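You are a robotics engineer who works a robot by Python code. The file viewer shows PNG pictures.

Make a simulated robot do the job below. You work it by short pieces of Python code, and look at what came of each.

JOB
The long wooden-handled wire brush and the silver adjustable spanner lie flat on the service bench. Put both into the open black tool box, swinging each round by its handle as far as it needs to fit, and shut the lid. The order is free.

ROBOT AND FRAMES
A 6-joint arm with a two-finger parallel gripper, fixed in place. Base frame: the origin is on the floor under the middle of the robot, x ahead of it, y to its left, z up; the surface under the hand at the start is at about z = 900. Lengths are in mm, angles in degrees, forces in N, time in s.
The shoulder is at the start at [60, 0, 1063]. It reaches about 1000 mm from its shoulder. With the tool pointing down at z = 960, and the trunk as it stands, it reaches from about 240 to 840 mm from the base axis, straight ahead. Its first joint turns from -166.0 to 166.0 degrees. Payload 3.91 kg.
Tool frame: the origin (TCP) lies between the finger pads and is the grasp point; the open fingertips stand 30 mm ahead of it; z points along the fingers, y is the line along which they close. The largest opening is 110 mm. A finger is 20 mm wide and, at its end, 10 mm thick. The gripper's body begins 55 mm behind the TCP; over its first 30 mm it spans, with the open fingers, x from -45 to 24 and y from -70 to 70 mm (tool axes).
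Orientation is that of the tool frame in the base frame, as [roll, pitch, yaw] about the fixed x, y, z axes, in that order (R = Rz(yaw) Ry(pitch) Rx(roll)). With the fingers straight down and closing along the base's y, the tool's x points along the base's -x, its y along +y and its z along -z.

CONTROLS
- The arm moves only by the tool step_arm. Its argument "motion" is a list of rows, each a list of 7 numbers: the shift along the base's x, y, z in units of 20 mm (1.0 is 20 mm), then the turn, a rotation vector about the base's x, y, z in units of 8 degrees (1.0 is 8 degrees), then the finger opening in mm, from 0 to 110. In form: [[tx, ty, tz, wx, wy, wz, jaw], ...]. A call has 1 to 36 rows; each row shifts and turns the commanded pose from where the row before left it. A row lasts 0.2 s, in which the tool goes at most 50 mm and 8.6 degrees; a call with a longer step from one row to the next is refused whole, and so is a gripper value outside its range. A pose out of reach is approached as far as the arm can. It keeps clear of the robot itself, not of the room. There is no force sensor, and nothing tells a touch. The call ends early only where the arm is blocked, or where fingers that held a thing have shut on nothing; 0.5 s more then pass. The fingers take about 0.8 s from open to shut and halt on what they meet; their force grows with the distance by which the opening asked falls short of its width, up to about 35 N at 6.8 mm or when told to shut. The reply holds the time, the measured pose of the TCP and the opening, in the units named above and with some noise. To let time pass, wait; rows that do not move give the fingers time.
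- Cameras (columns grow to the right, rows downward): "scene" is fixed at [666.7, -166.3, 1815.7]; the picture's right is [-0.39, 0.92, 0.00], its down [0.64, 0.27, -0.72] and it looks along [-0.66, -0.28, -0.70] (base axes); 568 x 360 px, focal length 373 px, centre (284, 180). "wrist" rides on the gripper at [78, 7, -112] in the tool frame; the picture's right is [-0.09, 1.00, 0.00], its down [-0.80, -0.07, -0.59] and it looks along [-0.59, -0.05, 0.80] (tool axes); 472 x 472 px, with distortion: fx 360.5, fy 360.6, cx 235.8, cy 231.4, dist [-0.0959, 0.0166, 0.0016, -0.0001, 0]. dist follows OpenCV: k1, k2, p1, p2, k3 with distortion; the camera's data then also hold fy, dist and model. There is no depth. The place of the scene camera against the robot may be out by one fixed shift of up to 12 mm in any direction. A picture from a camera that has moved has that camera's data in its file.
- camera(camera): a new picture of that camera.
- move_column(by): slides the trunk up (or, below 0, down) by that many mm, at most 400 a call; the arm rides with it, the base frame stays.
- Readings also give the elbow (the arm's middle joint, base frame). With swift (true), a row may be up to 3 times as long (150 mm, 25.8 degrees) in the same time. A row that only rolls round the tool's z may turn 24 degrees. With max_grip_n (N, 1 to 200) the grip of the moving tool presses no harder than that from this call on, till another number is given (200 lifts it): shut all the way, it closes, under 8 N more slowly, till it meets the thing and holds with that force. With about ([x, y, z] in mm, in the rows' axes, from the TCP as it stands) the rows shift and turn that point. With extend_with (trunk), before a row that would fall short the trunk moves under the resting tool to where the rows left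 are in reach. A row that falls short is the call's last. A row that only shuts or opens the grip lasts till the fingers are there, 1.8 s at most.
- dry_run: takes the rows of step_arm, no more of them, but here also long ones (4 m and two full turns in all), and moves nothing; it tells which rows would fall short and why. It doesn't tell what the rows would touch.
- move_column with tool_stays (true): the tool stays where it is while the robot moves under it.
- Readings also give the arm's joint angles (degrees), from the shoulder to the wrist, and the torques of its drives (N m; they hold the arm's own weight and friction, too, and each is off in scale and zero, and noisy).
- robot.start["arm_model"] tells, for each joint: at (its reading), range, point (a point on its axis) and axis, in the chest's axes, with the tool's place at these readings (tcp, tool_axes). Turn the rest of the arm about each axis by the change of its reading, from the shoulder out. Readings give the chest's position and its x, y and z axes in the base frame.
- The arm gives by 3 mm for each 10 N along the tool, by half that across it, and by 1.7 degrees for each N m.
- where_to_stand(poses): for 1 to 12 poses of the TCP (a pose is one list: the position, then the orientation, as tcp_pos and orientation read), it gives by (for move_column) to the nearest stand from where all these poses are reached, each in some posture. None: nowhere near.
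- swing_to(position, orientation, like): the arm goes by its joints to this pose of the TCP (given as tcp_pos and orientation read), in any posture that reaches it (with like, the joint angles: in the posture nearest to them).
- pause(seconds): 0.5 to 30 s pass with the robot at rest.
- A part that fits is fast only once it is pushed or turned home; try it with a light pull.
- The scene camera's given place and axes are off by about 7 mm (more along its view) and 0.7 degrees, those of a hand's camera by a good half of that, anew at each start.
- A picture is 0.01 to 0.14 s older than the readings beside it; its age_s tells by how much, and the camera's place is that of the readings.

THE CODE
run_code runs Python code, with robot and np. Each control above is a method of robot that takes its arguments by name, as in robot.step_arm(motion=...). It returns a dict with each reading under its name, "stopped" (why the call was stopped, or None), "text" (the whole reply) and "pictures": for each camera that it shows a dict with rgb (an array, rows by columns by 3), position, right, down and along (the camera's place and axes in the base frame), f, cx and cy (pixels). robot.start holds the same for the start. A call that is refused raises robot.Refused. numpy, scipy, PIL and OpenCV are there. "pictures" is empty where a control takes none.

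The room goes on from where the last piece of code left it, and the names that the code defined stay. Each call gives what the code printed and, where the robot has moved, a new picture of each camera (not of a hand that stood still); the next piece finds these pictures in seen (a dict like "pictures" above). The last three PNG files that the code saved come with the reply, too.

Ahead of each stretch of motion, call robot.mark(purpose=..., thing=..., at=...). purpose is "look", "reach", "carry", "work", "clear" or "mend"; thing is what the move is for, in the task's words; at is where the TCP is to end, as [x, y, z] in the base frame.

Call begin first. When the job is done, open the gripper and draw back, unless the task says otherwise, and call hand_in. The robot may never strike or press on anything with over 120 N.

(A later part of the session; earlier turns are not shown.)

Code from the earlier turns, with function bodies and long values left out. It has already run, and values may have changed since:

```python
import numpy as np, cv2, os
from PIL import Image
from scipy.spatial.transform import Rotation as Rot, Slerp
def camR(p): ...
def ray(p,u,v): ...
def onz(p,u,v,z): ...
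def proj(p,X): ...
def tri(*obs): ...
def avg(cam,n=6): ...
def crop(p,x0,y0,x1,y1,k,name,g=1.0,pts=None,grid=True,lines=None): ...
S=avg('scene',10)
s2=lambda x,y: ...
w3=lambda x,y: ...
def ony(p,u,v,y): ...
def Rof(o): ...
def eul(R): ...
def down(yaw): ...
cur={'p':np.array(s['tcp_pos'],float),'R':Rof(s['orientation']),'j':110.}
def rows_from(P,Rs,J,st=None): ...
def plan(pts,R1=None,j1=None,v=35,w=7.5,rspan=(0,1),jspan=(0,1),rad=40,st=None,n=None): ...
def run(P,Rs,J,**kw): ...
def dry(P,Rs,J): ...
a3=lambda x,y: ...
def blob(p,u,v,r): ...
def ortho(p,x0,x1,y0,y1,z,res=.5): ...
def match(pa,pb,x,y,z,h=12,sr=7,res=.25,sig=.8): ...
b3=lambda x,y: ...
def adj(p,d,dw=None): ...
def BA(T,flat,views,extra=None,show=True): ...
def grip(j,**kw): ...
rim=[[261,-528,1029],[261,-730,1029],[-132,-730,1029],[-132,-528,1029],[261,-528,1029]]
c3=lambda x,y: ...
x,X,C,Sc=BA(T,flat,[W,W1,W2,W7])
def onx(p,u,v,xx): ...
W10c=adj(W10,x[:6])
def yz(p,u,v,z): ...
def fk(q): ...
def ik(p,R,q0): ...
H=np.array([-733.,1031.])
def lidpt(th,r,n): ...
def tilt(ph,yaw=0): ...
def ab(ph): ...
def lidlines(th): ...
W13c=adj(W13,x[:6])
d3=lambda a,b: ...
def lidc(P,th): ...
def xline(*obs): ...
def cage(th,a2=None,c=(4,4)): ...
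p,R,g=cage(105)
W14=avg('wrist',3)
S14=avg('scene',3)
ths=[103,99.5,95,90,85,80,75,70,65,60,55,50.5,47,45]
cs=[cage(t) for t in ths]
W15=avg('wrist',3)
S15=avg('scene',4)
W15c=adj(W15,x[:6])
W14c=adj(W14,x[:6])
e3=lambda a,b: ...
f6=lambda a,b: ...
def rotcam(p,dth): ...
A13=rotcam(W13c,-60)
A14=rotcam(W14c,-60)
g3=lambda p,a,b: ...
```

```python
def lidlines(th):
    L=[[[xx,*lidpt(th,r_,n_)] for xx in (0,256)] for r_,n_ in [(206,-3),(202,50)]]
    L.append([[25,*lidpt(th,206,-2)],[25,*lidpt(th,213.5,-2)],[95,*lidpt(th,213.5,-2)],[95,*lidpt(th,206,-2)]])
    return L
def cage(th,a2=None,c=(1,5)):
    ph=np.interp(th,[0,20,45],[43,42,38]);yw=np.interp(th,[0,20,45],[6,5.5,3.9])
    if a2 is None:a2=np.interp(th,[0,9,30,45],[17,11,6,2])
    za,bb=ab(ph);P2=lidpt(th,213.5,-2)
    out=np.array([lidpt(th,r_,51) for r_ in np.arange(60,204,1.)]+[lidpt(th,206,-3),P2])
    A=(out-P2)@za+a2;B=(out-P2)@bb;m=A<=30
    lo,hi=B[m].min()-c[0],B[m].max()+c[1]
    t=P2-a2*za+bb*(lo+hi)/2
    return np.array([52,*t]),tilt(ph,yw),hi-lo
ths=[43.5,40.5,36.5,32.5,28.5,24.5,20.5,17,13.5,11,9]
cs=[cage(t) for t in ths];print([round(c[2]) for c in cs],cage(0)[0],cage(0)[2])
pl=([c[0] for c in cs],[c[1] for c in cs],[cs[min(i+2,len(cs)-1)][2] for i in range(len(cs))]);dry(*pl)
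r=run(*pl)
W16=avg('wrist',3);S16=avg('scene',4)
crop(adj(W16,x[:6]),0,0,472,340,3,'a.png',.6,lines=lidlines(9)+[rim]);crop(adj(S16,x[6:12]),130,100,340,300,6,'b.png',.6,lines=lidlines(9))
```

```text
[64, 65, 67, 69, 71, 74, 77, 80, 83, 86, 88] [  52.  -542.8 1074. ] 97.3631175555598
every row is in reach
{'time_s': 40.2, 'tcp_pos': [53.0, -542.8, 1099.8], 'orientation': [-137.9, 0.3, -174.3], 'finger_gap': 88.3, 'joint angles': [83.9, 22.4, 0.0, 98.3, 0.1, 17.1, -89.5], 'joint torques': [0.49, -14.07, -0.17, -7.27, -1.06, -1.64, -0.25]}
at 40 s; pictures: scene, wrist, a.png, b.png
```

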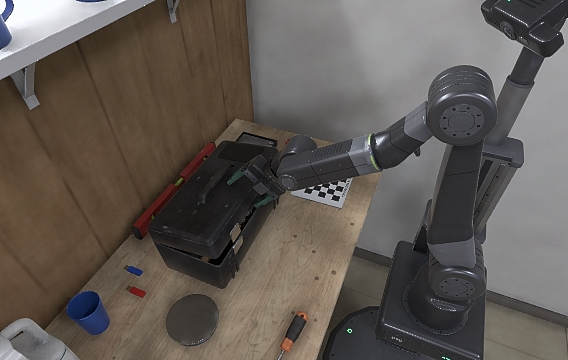

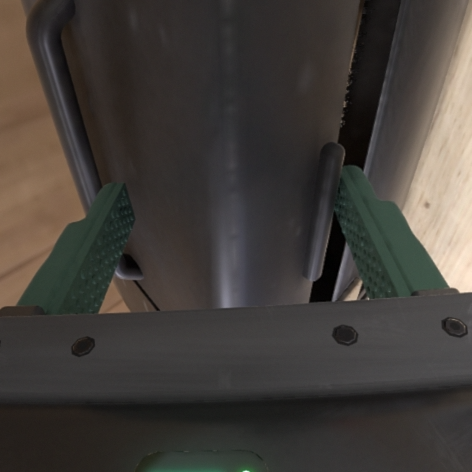

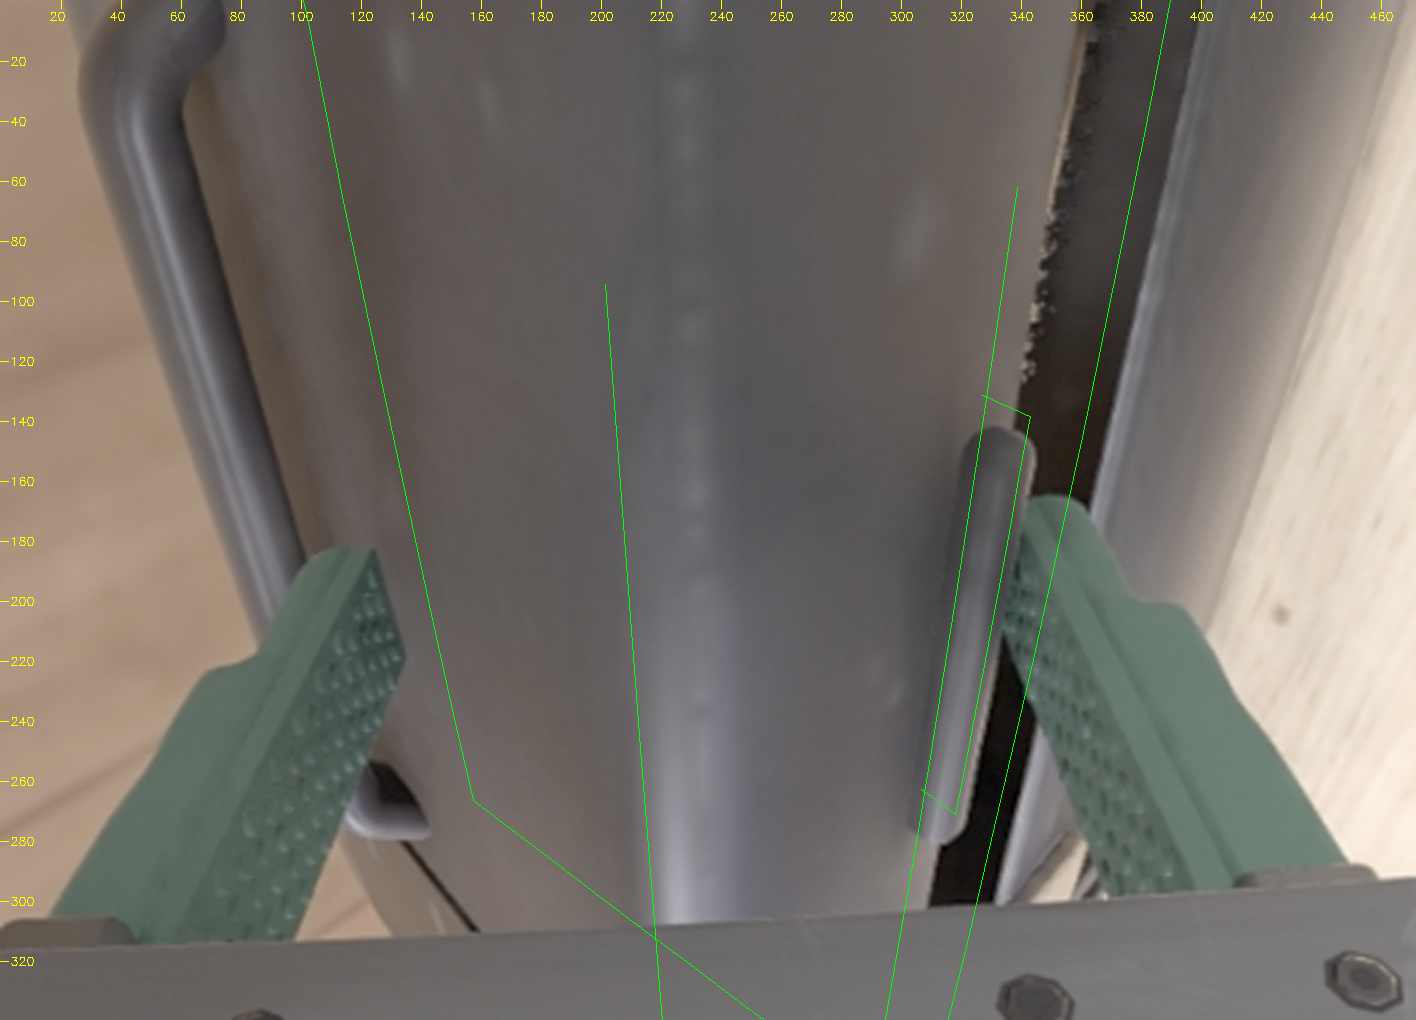

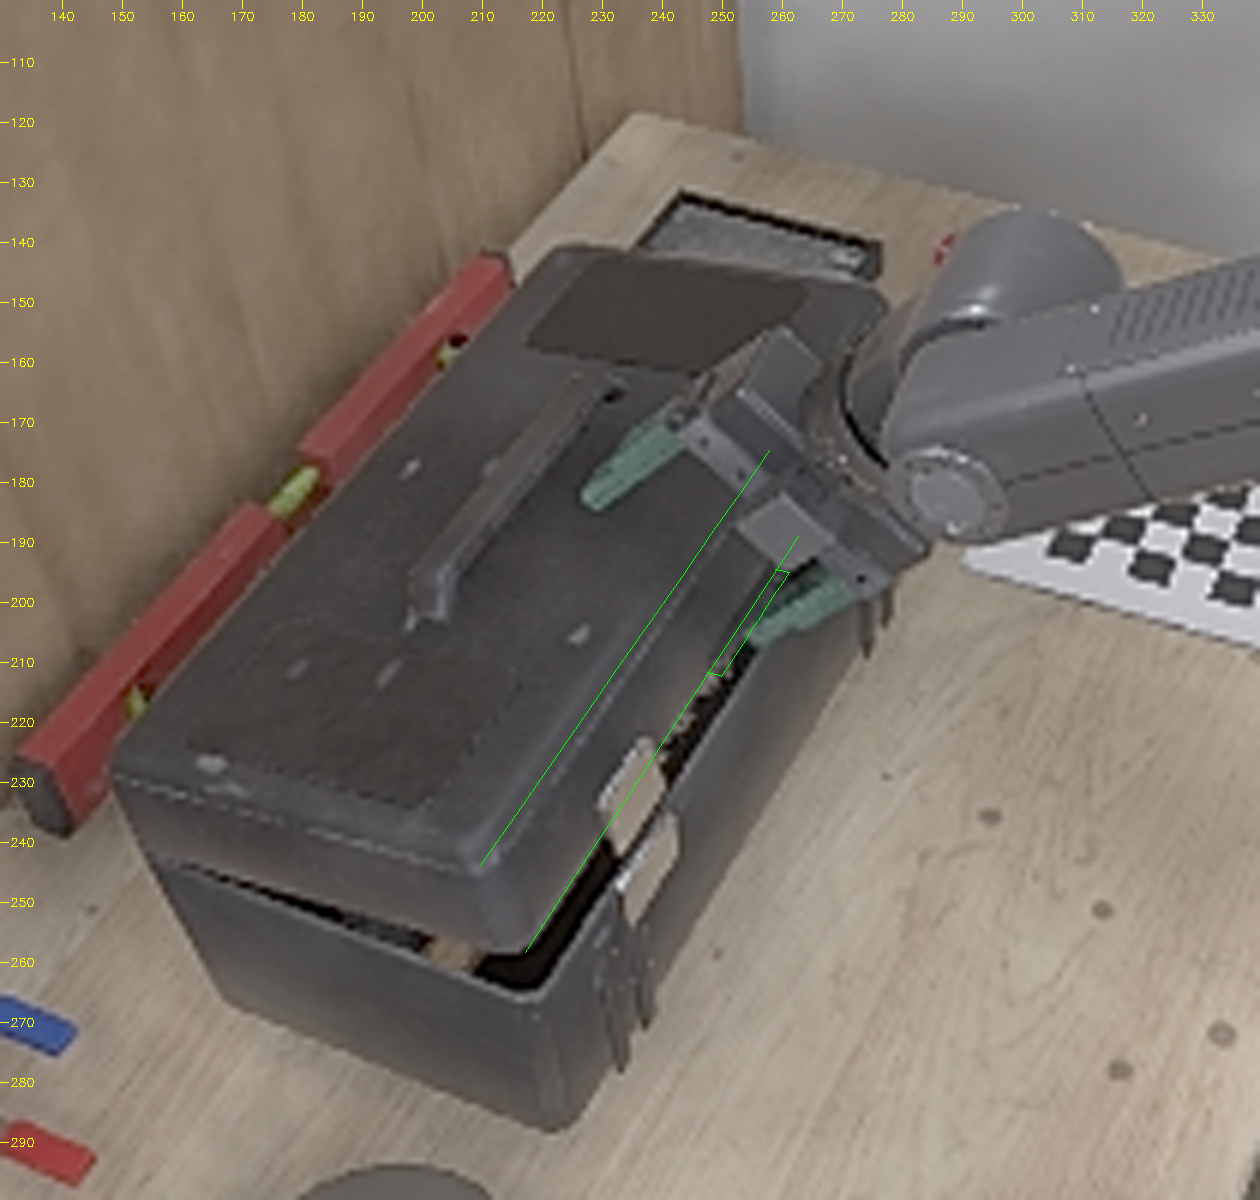

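```python
W16c=adj(W16,x[:6])
P=xline(g3(W16c,1170,250),g3(W10c,1162,350),g3(C[0],72,107));print('box rim outer',P)
for u,v in [(340,166.5)]:
    o,d=ray(W16c,u,v);print('lower tip',o+d*152.5/(d@W16c['along']))
print('tab',onx(*g3(W16c,1015,450),25.5),onx(*g3(W16c,945,835),95))
cs=[cage(t) for t in (7,4.5,2.3,0.6,-0.6,-1.5)]
off=[1,2,3,3.5,4,5]
r=run([c[0]+[0,o,0] for c,o in zip(cs,off)],[c[1] for c in cs],[92,95,99,99,102,102])
W17=avg('wrist',3);S17=avg('scene',4)
crop(W17,0,0,472,340,3,'a.png',.6);crop(S17,130,100,340,300,6,'b.png',.6)
```

```text
box rim outer [-525.  1025.6]
lower tip [  45.1 -527.2 1048.3]
tab [  25.5 -519.2 1070.5] [  95.  -520.6 1067.3]
{'time_s': 41.8, 'tcp_pos': [51.5, -537.8, 1070.4], 'orientation': [-137.2, 0.0, -174.4], 'finger_gap': 102.5, 'joint angles': [83.6, 24.5, 0.0, 102.5, -3.6, 10.1, -86.0], 'joint torques': [-0.5, -14.48, -0.36, -5.03, -0.64, -0.72, -0.12]}
at 42 s; pictures: scene, wrist, a.png, b.png
```

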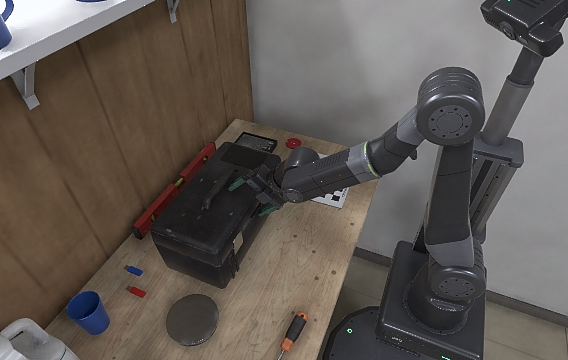

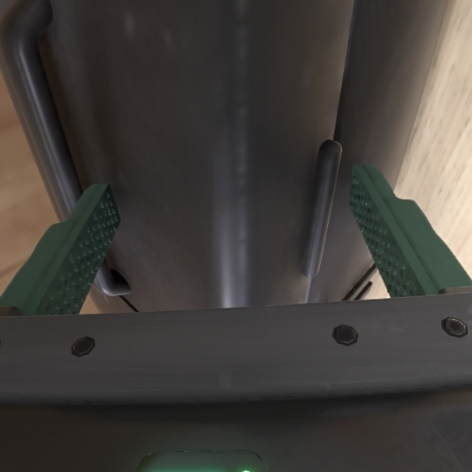

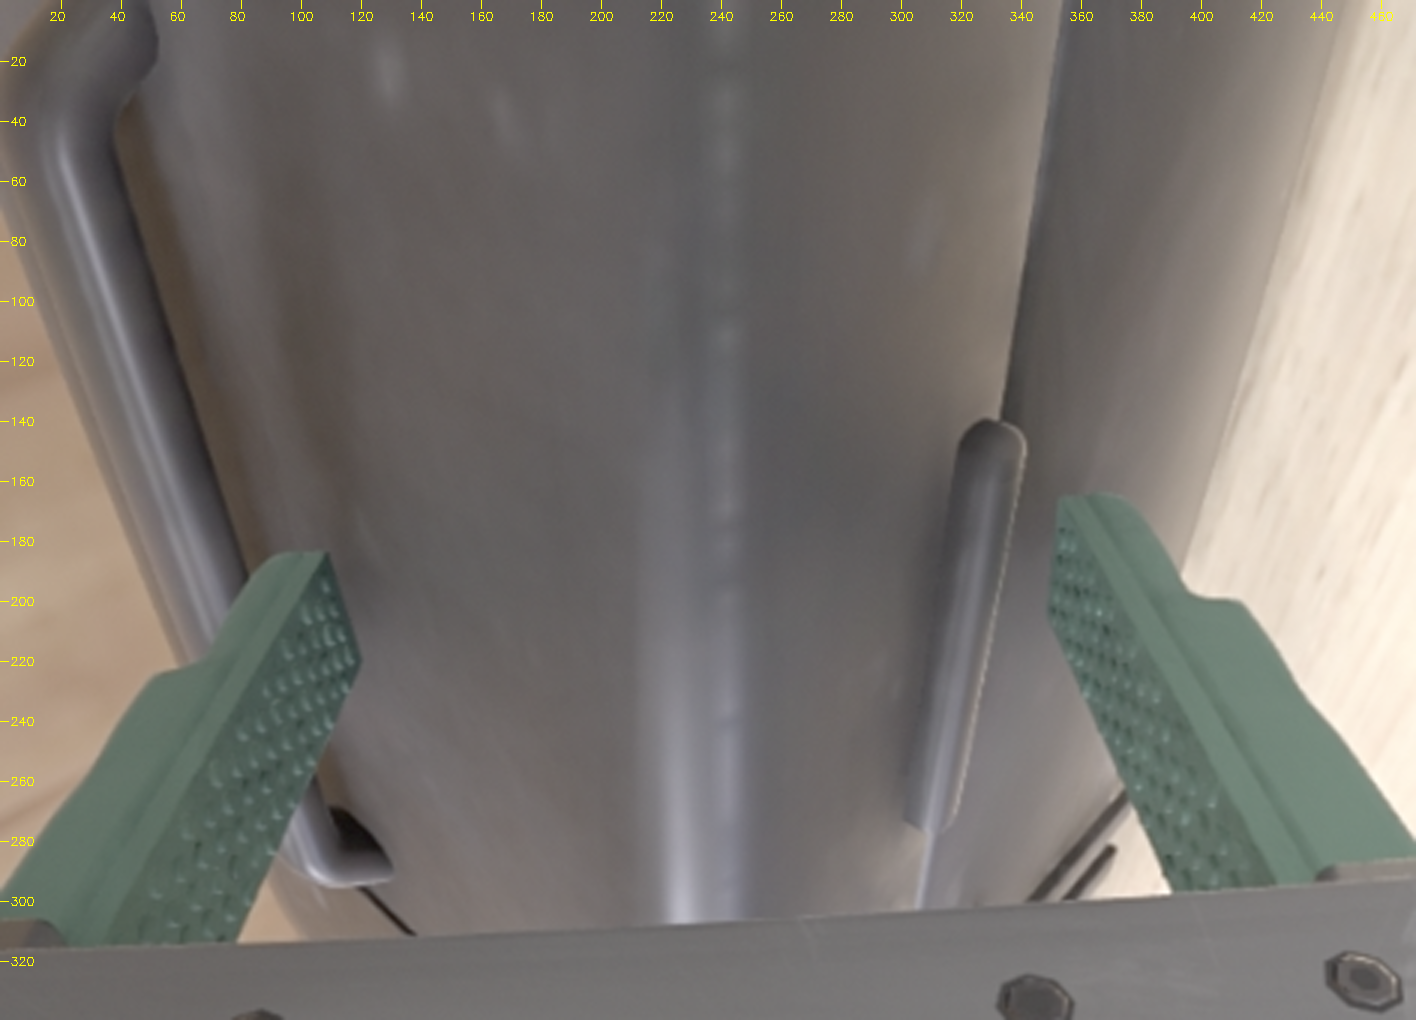

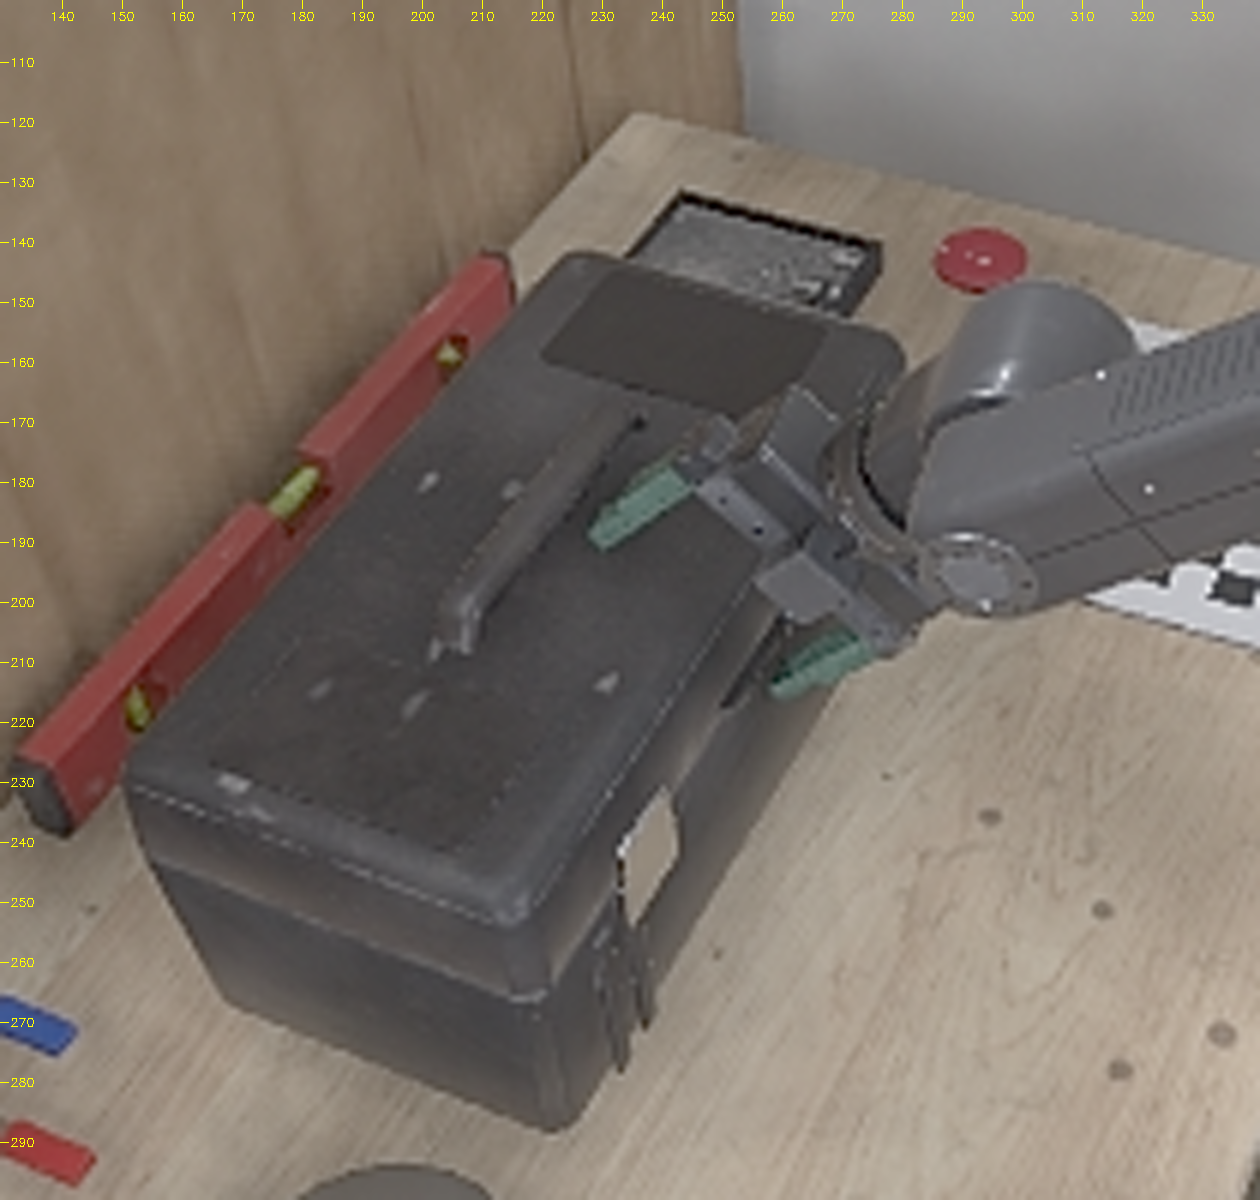

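```python
robot.mark(purpose='clear',thing='lid of the tool box',at=[52,-425,1215])
pl=plan([cur['p']+[0,55,50],[52,-425,1215]],tilt(35,6),110,v=30,rspan=(.3,1),jspan=(.2,.21));dry(*pl)
r=run(*pl)
S18=avg('scene',6)
crop(S18,130,100,340,300,6,'a.png',.6)
d=np.abs(S18['rgb']-S['rgb']).mean(2)
Image.fromarray(np.clip(d*6,0,255).astype(np.uint8)).resize((1136,720)).save('b.png')
```

```text
every row is in reach
{'time_s': 44.5, 'tcp_pos': [55.0, -424.2, 1216.0], 'orientation': [-145.0, 0.3, -174.0], 'finger_gap': 109.8, 'joint angles': [81.1, 0.5, 0.0, 99.7, -2.2, 44.9, -85.9], 'joint torques': [-0.79, -6.63, -0.28, -7.17, -0.95, -0.71, 0.0]}
at 44 s; pictures: scene, wrist, a.png, b.png
```

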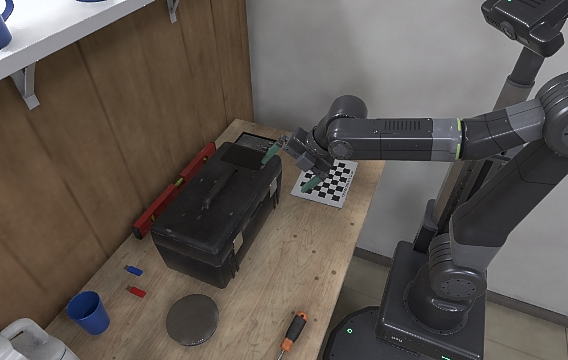

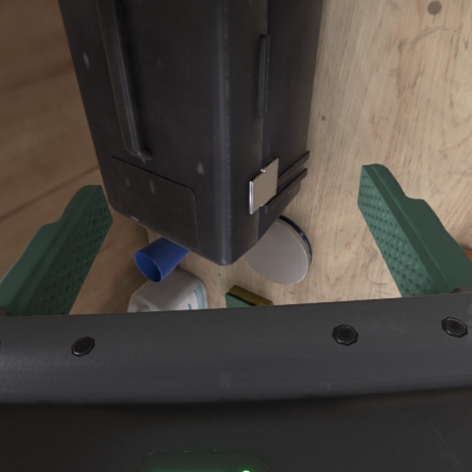

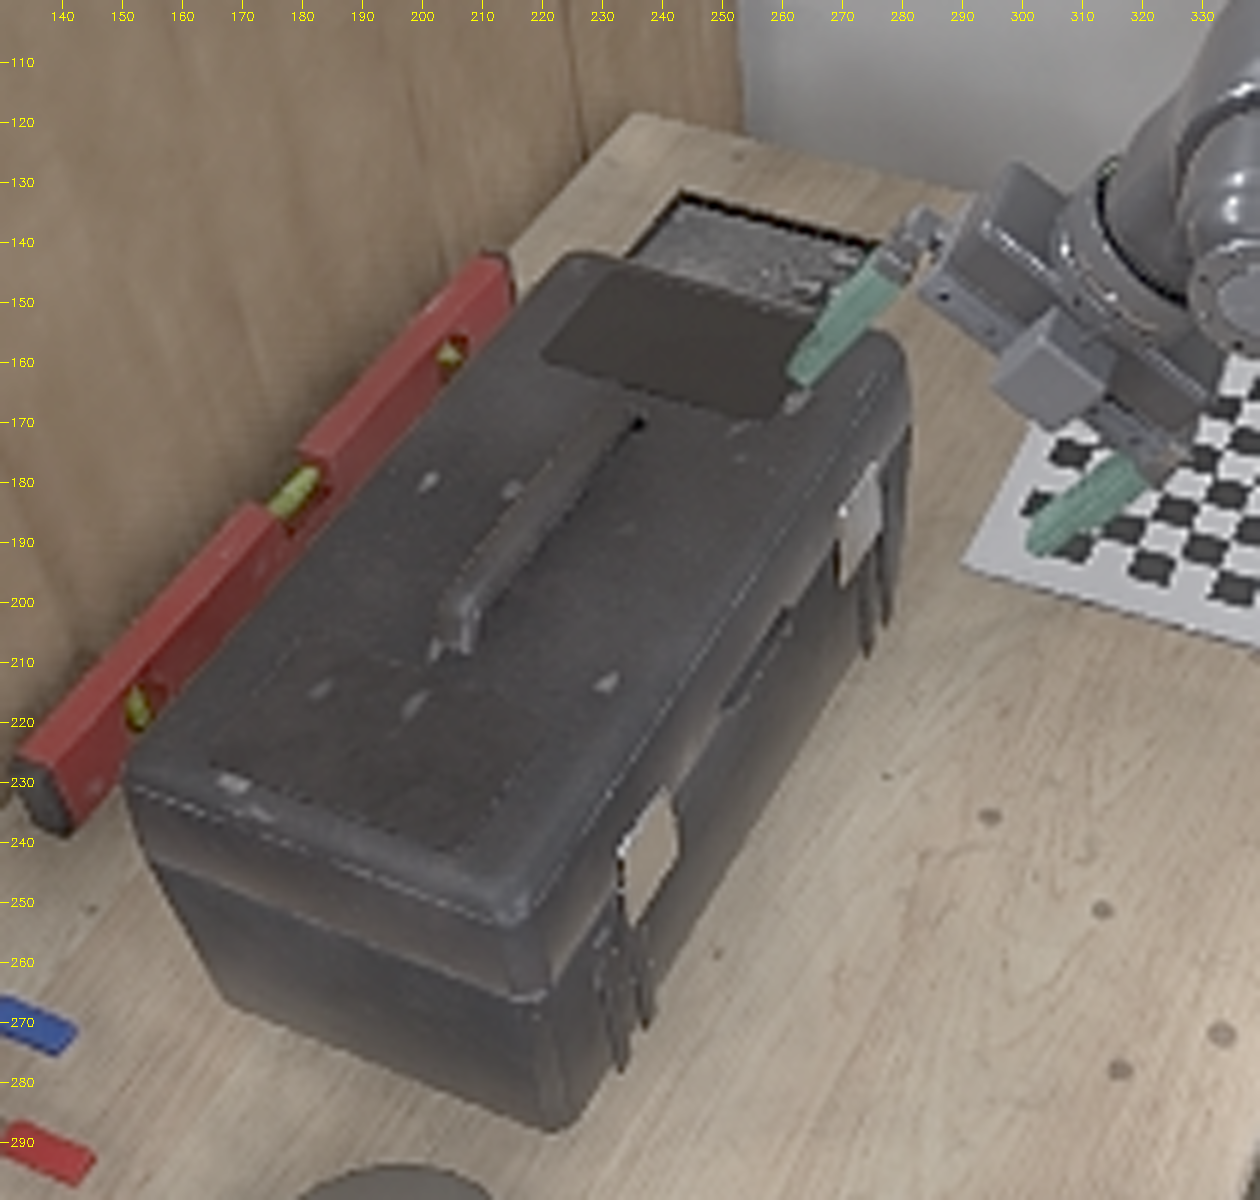

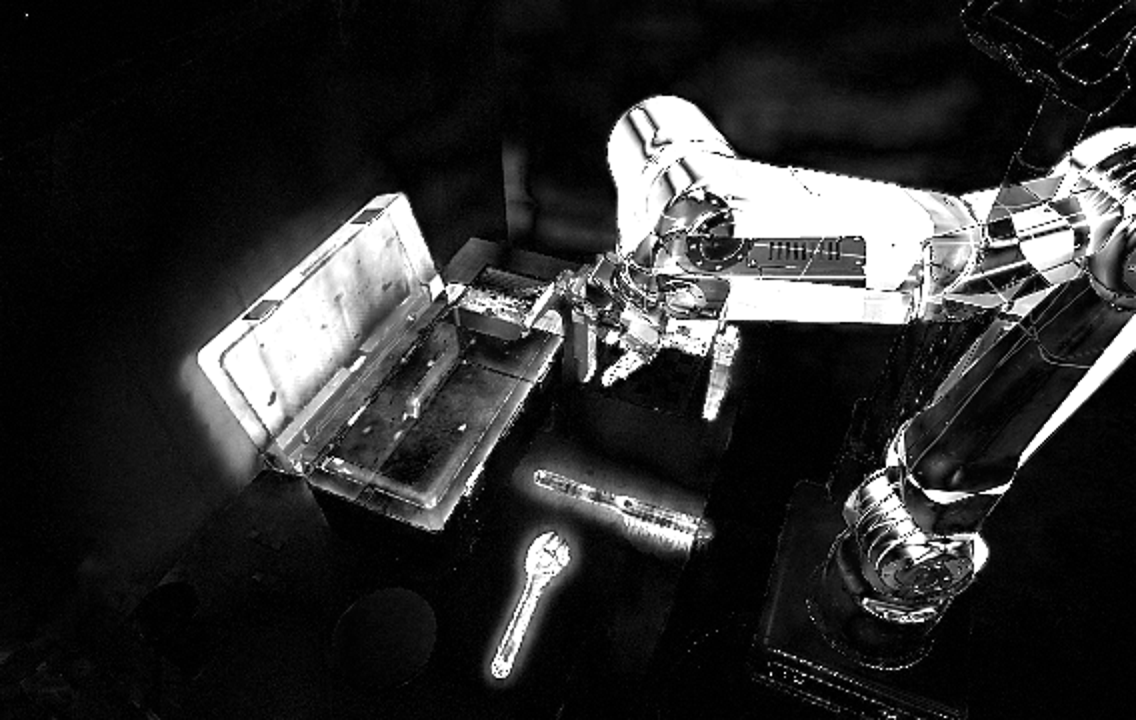

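Request:
hand_in()

```text
Handed in.
```

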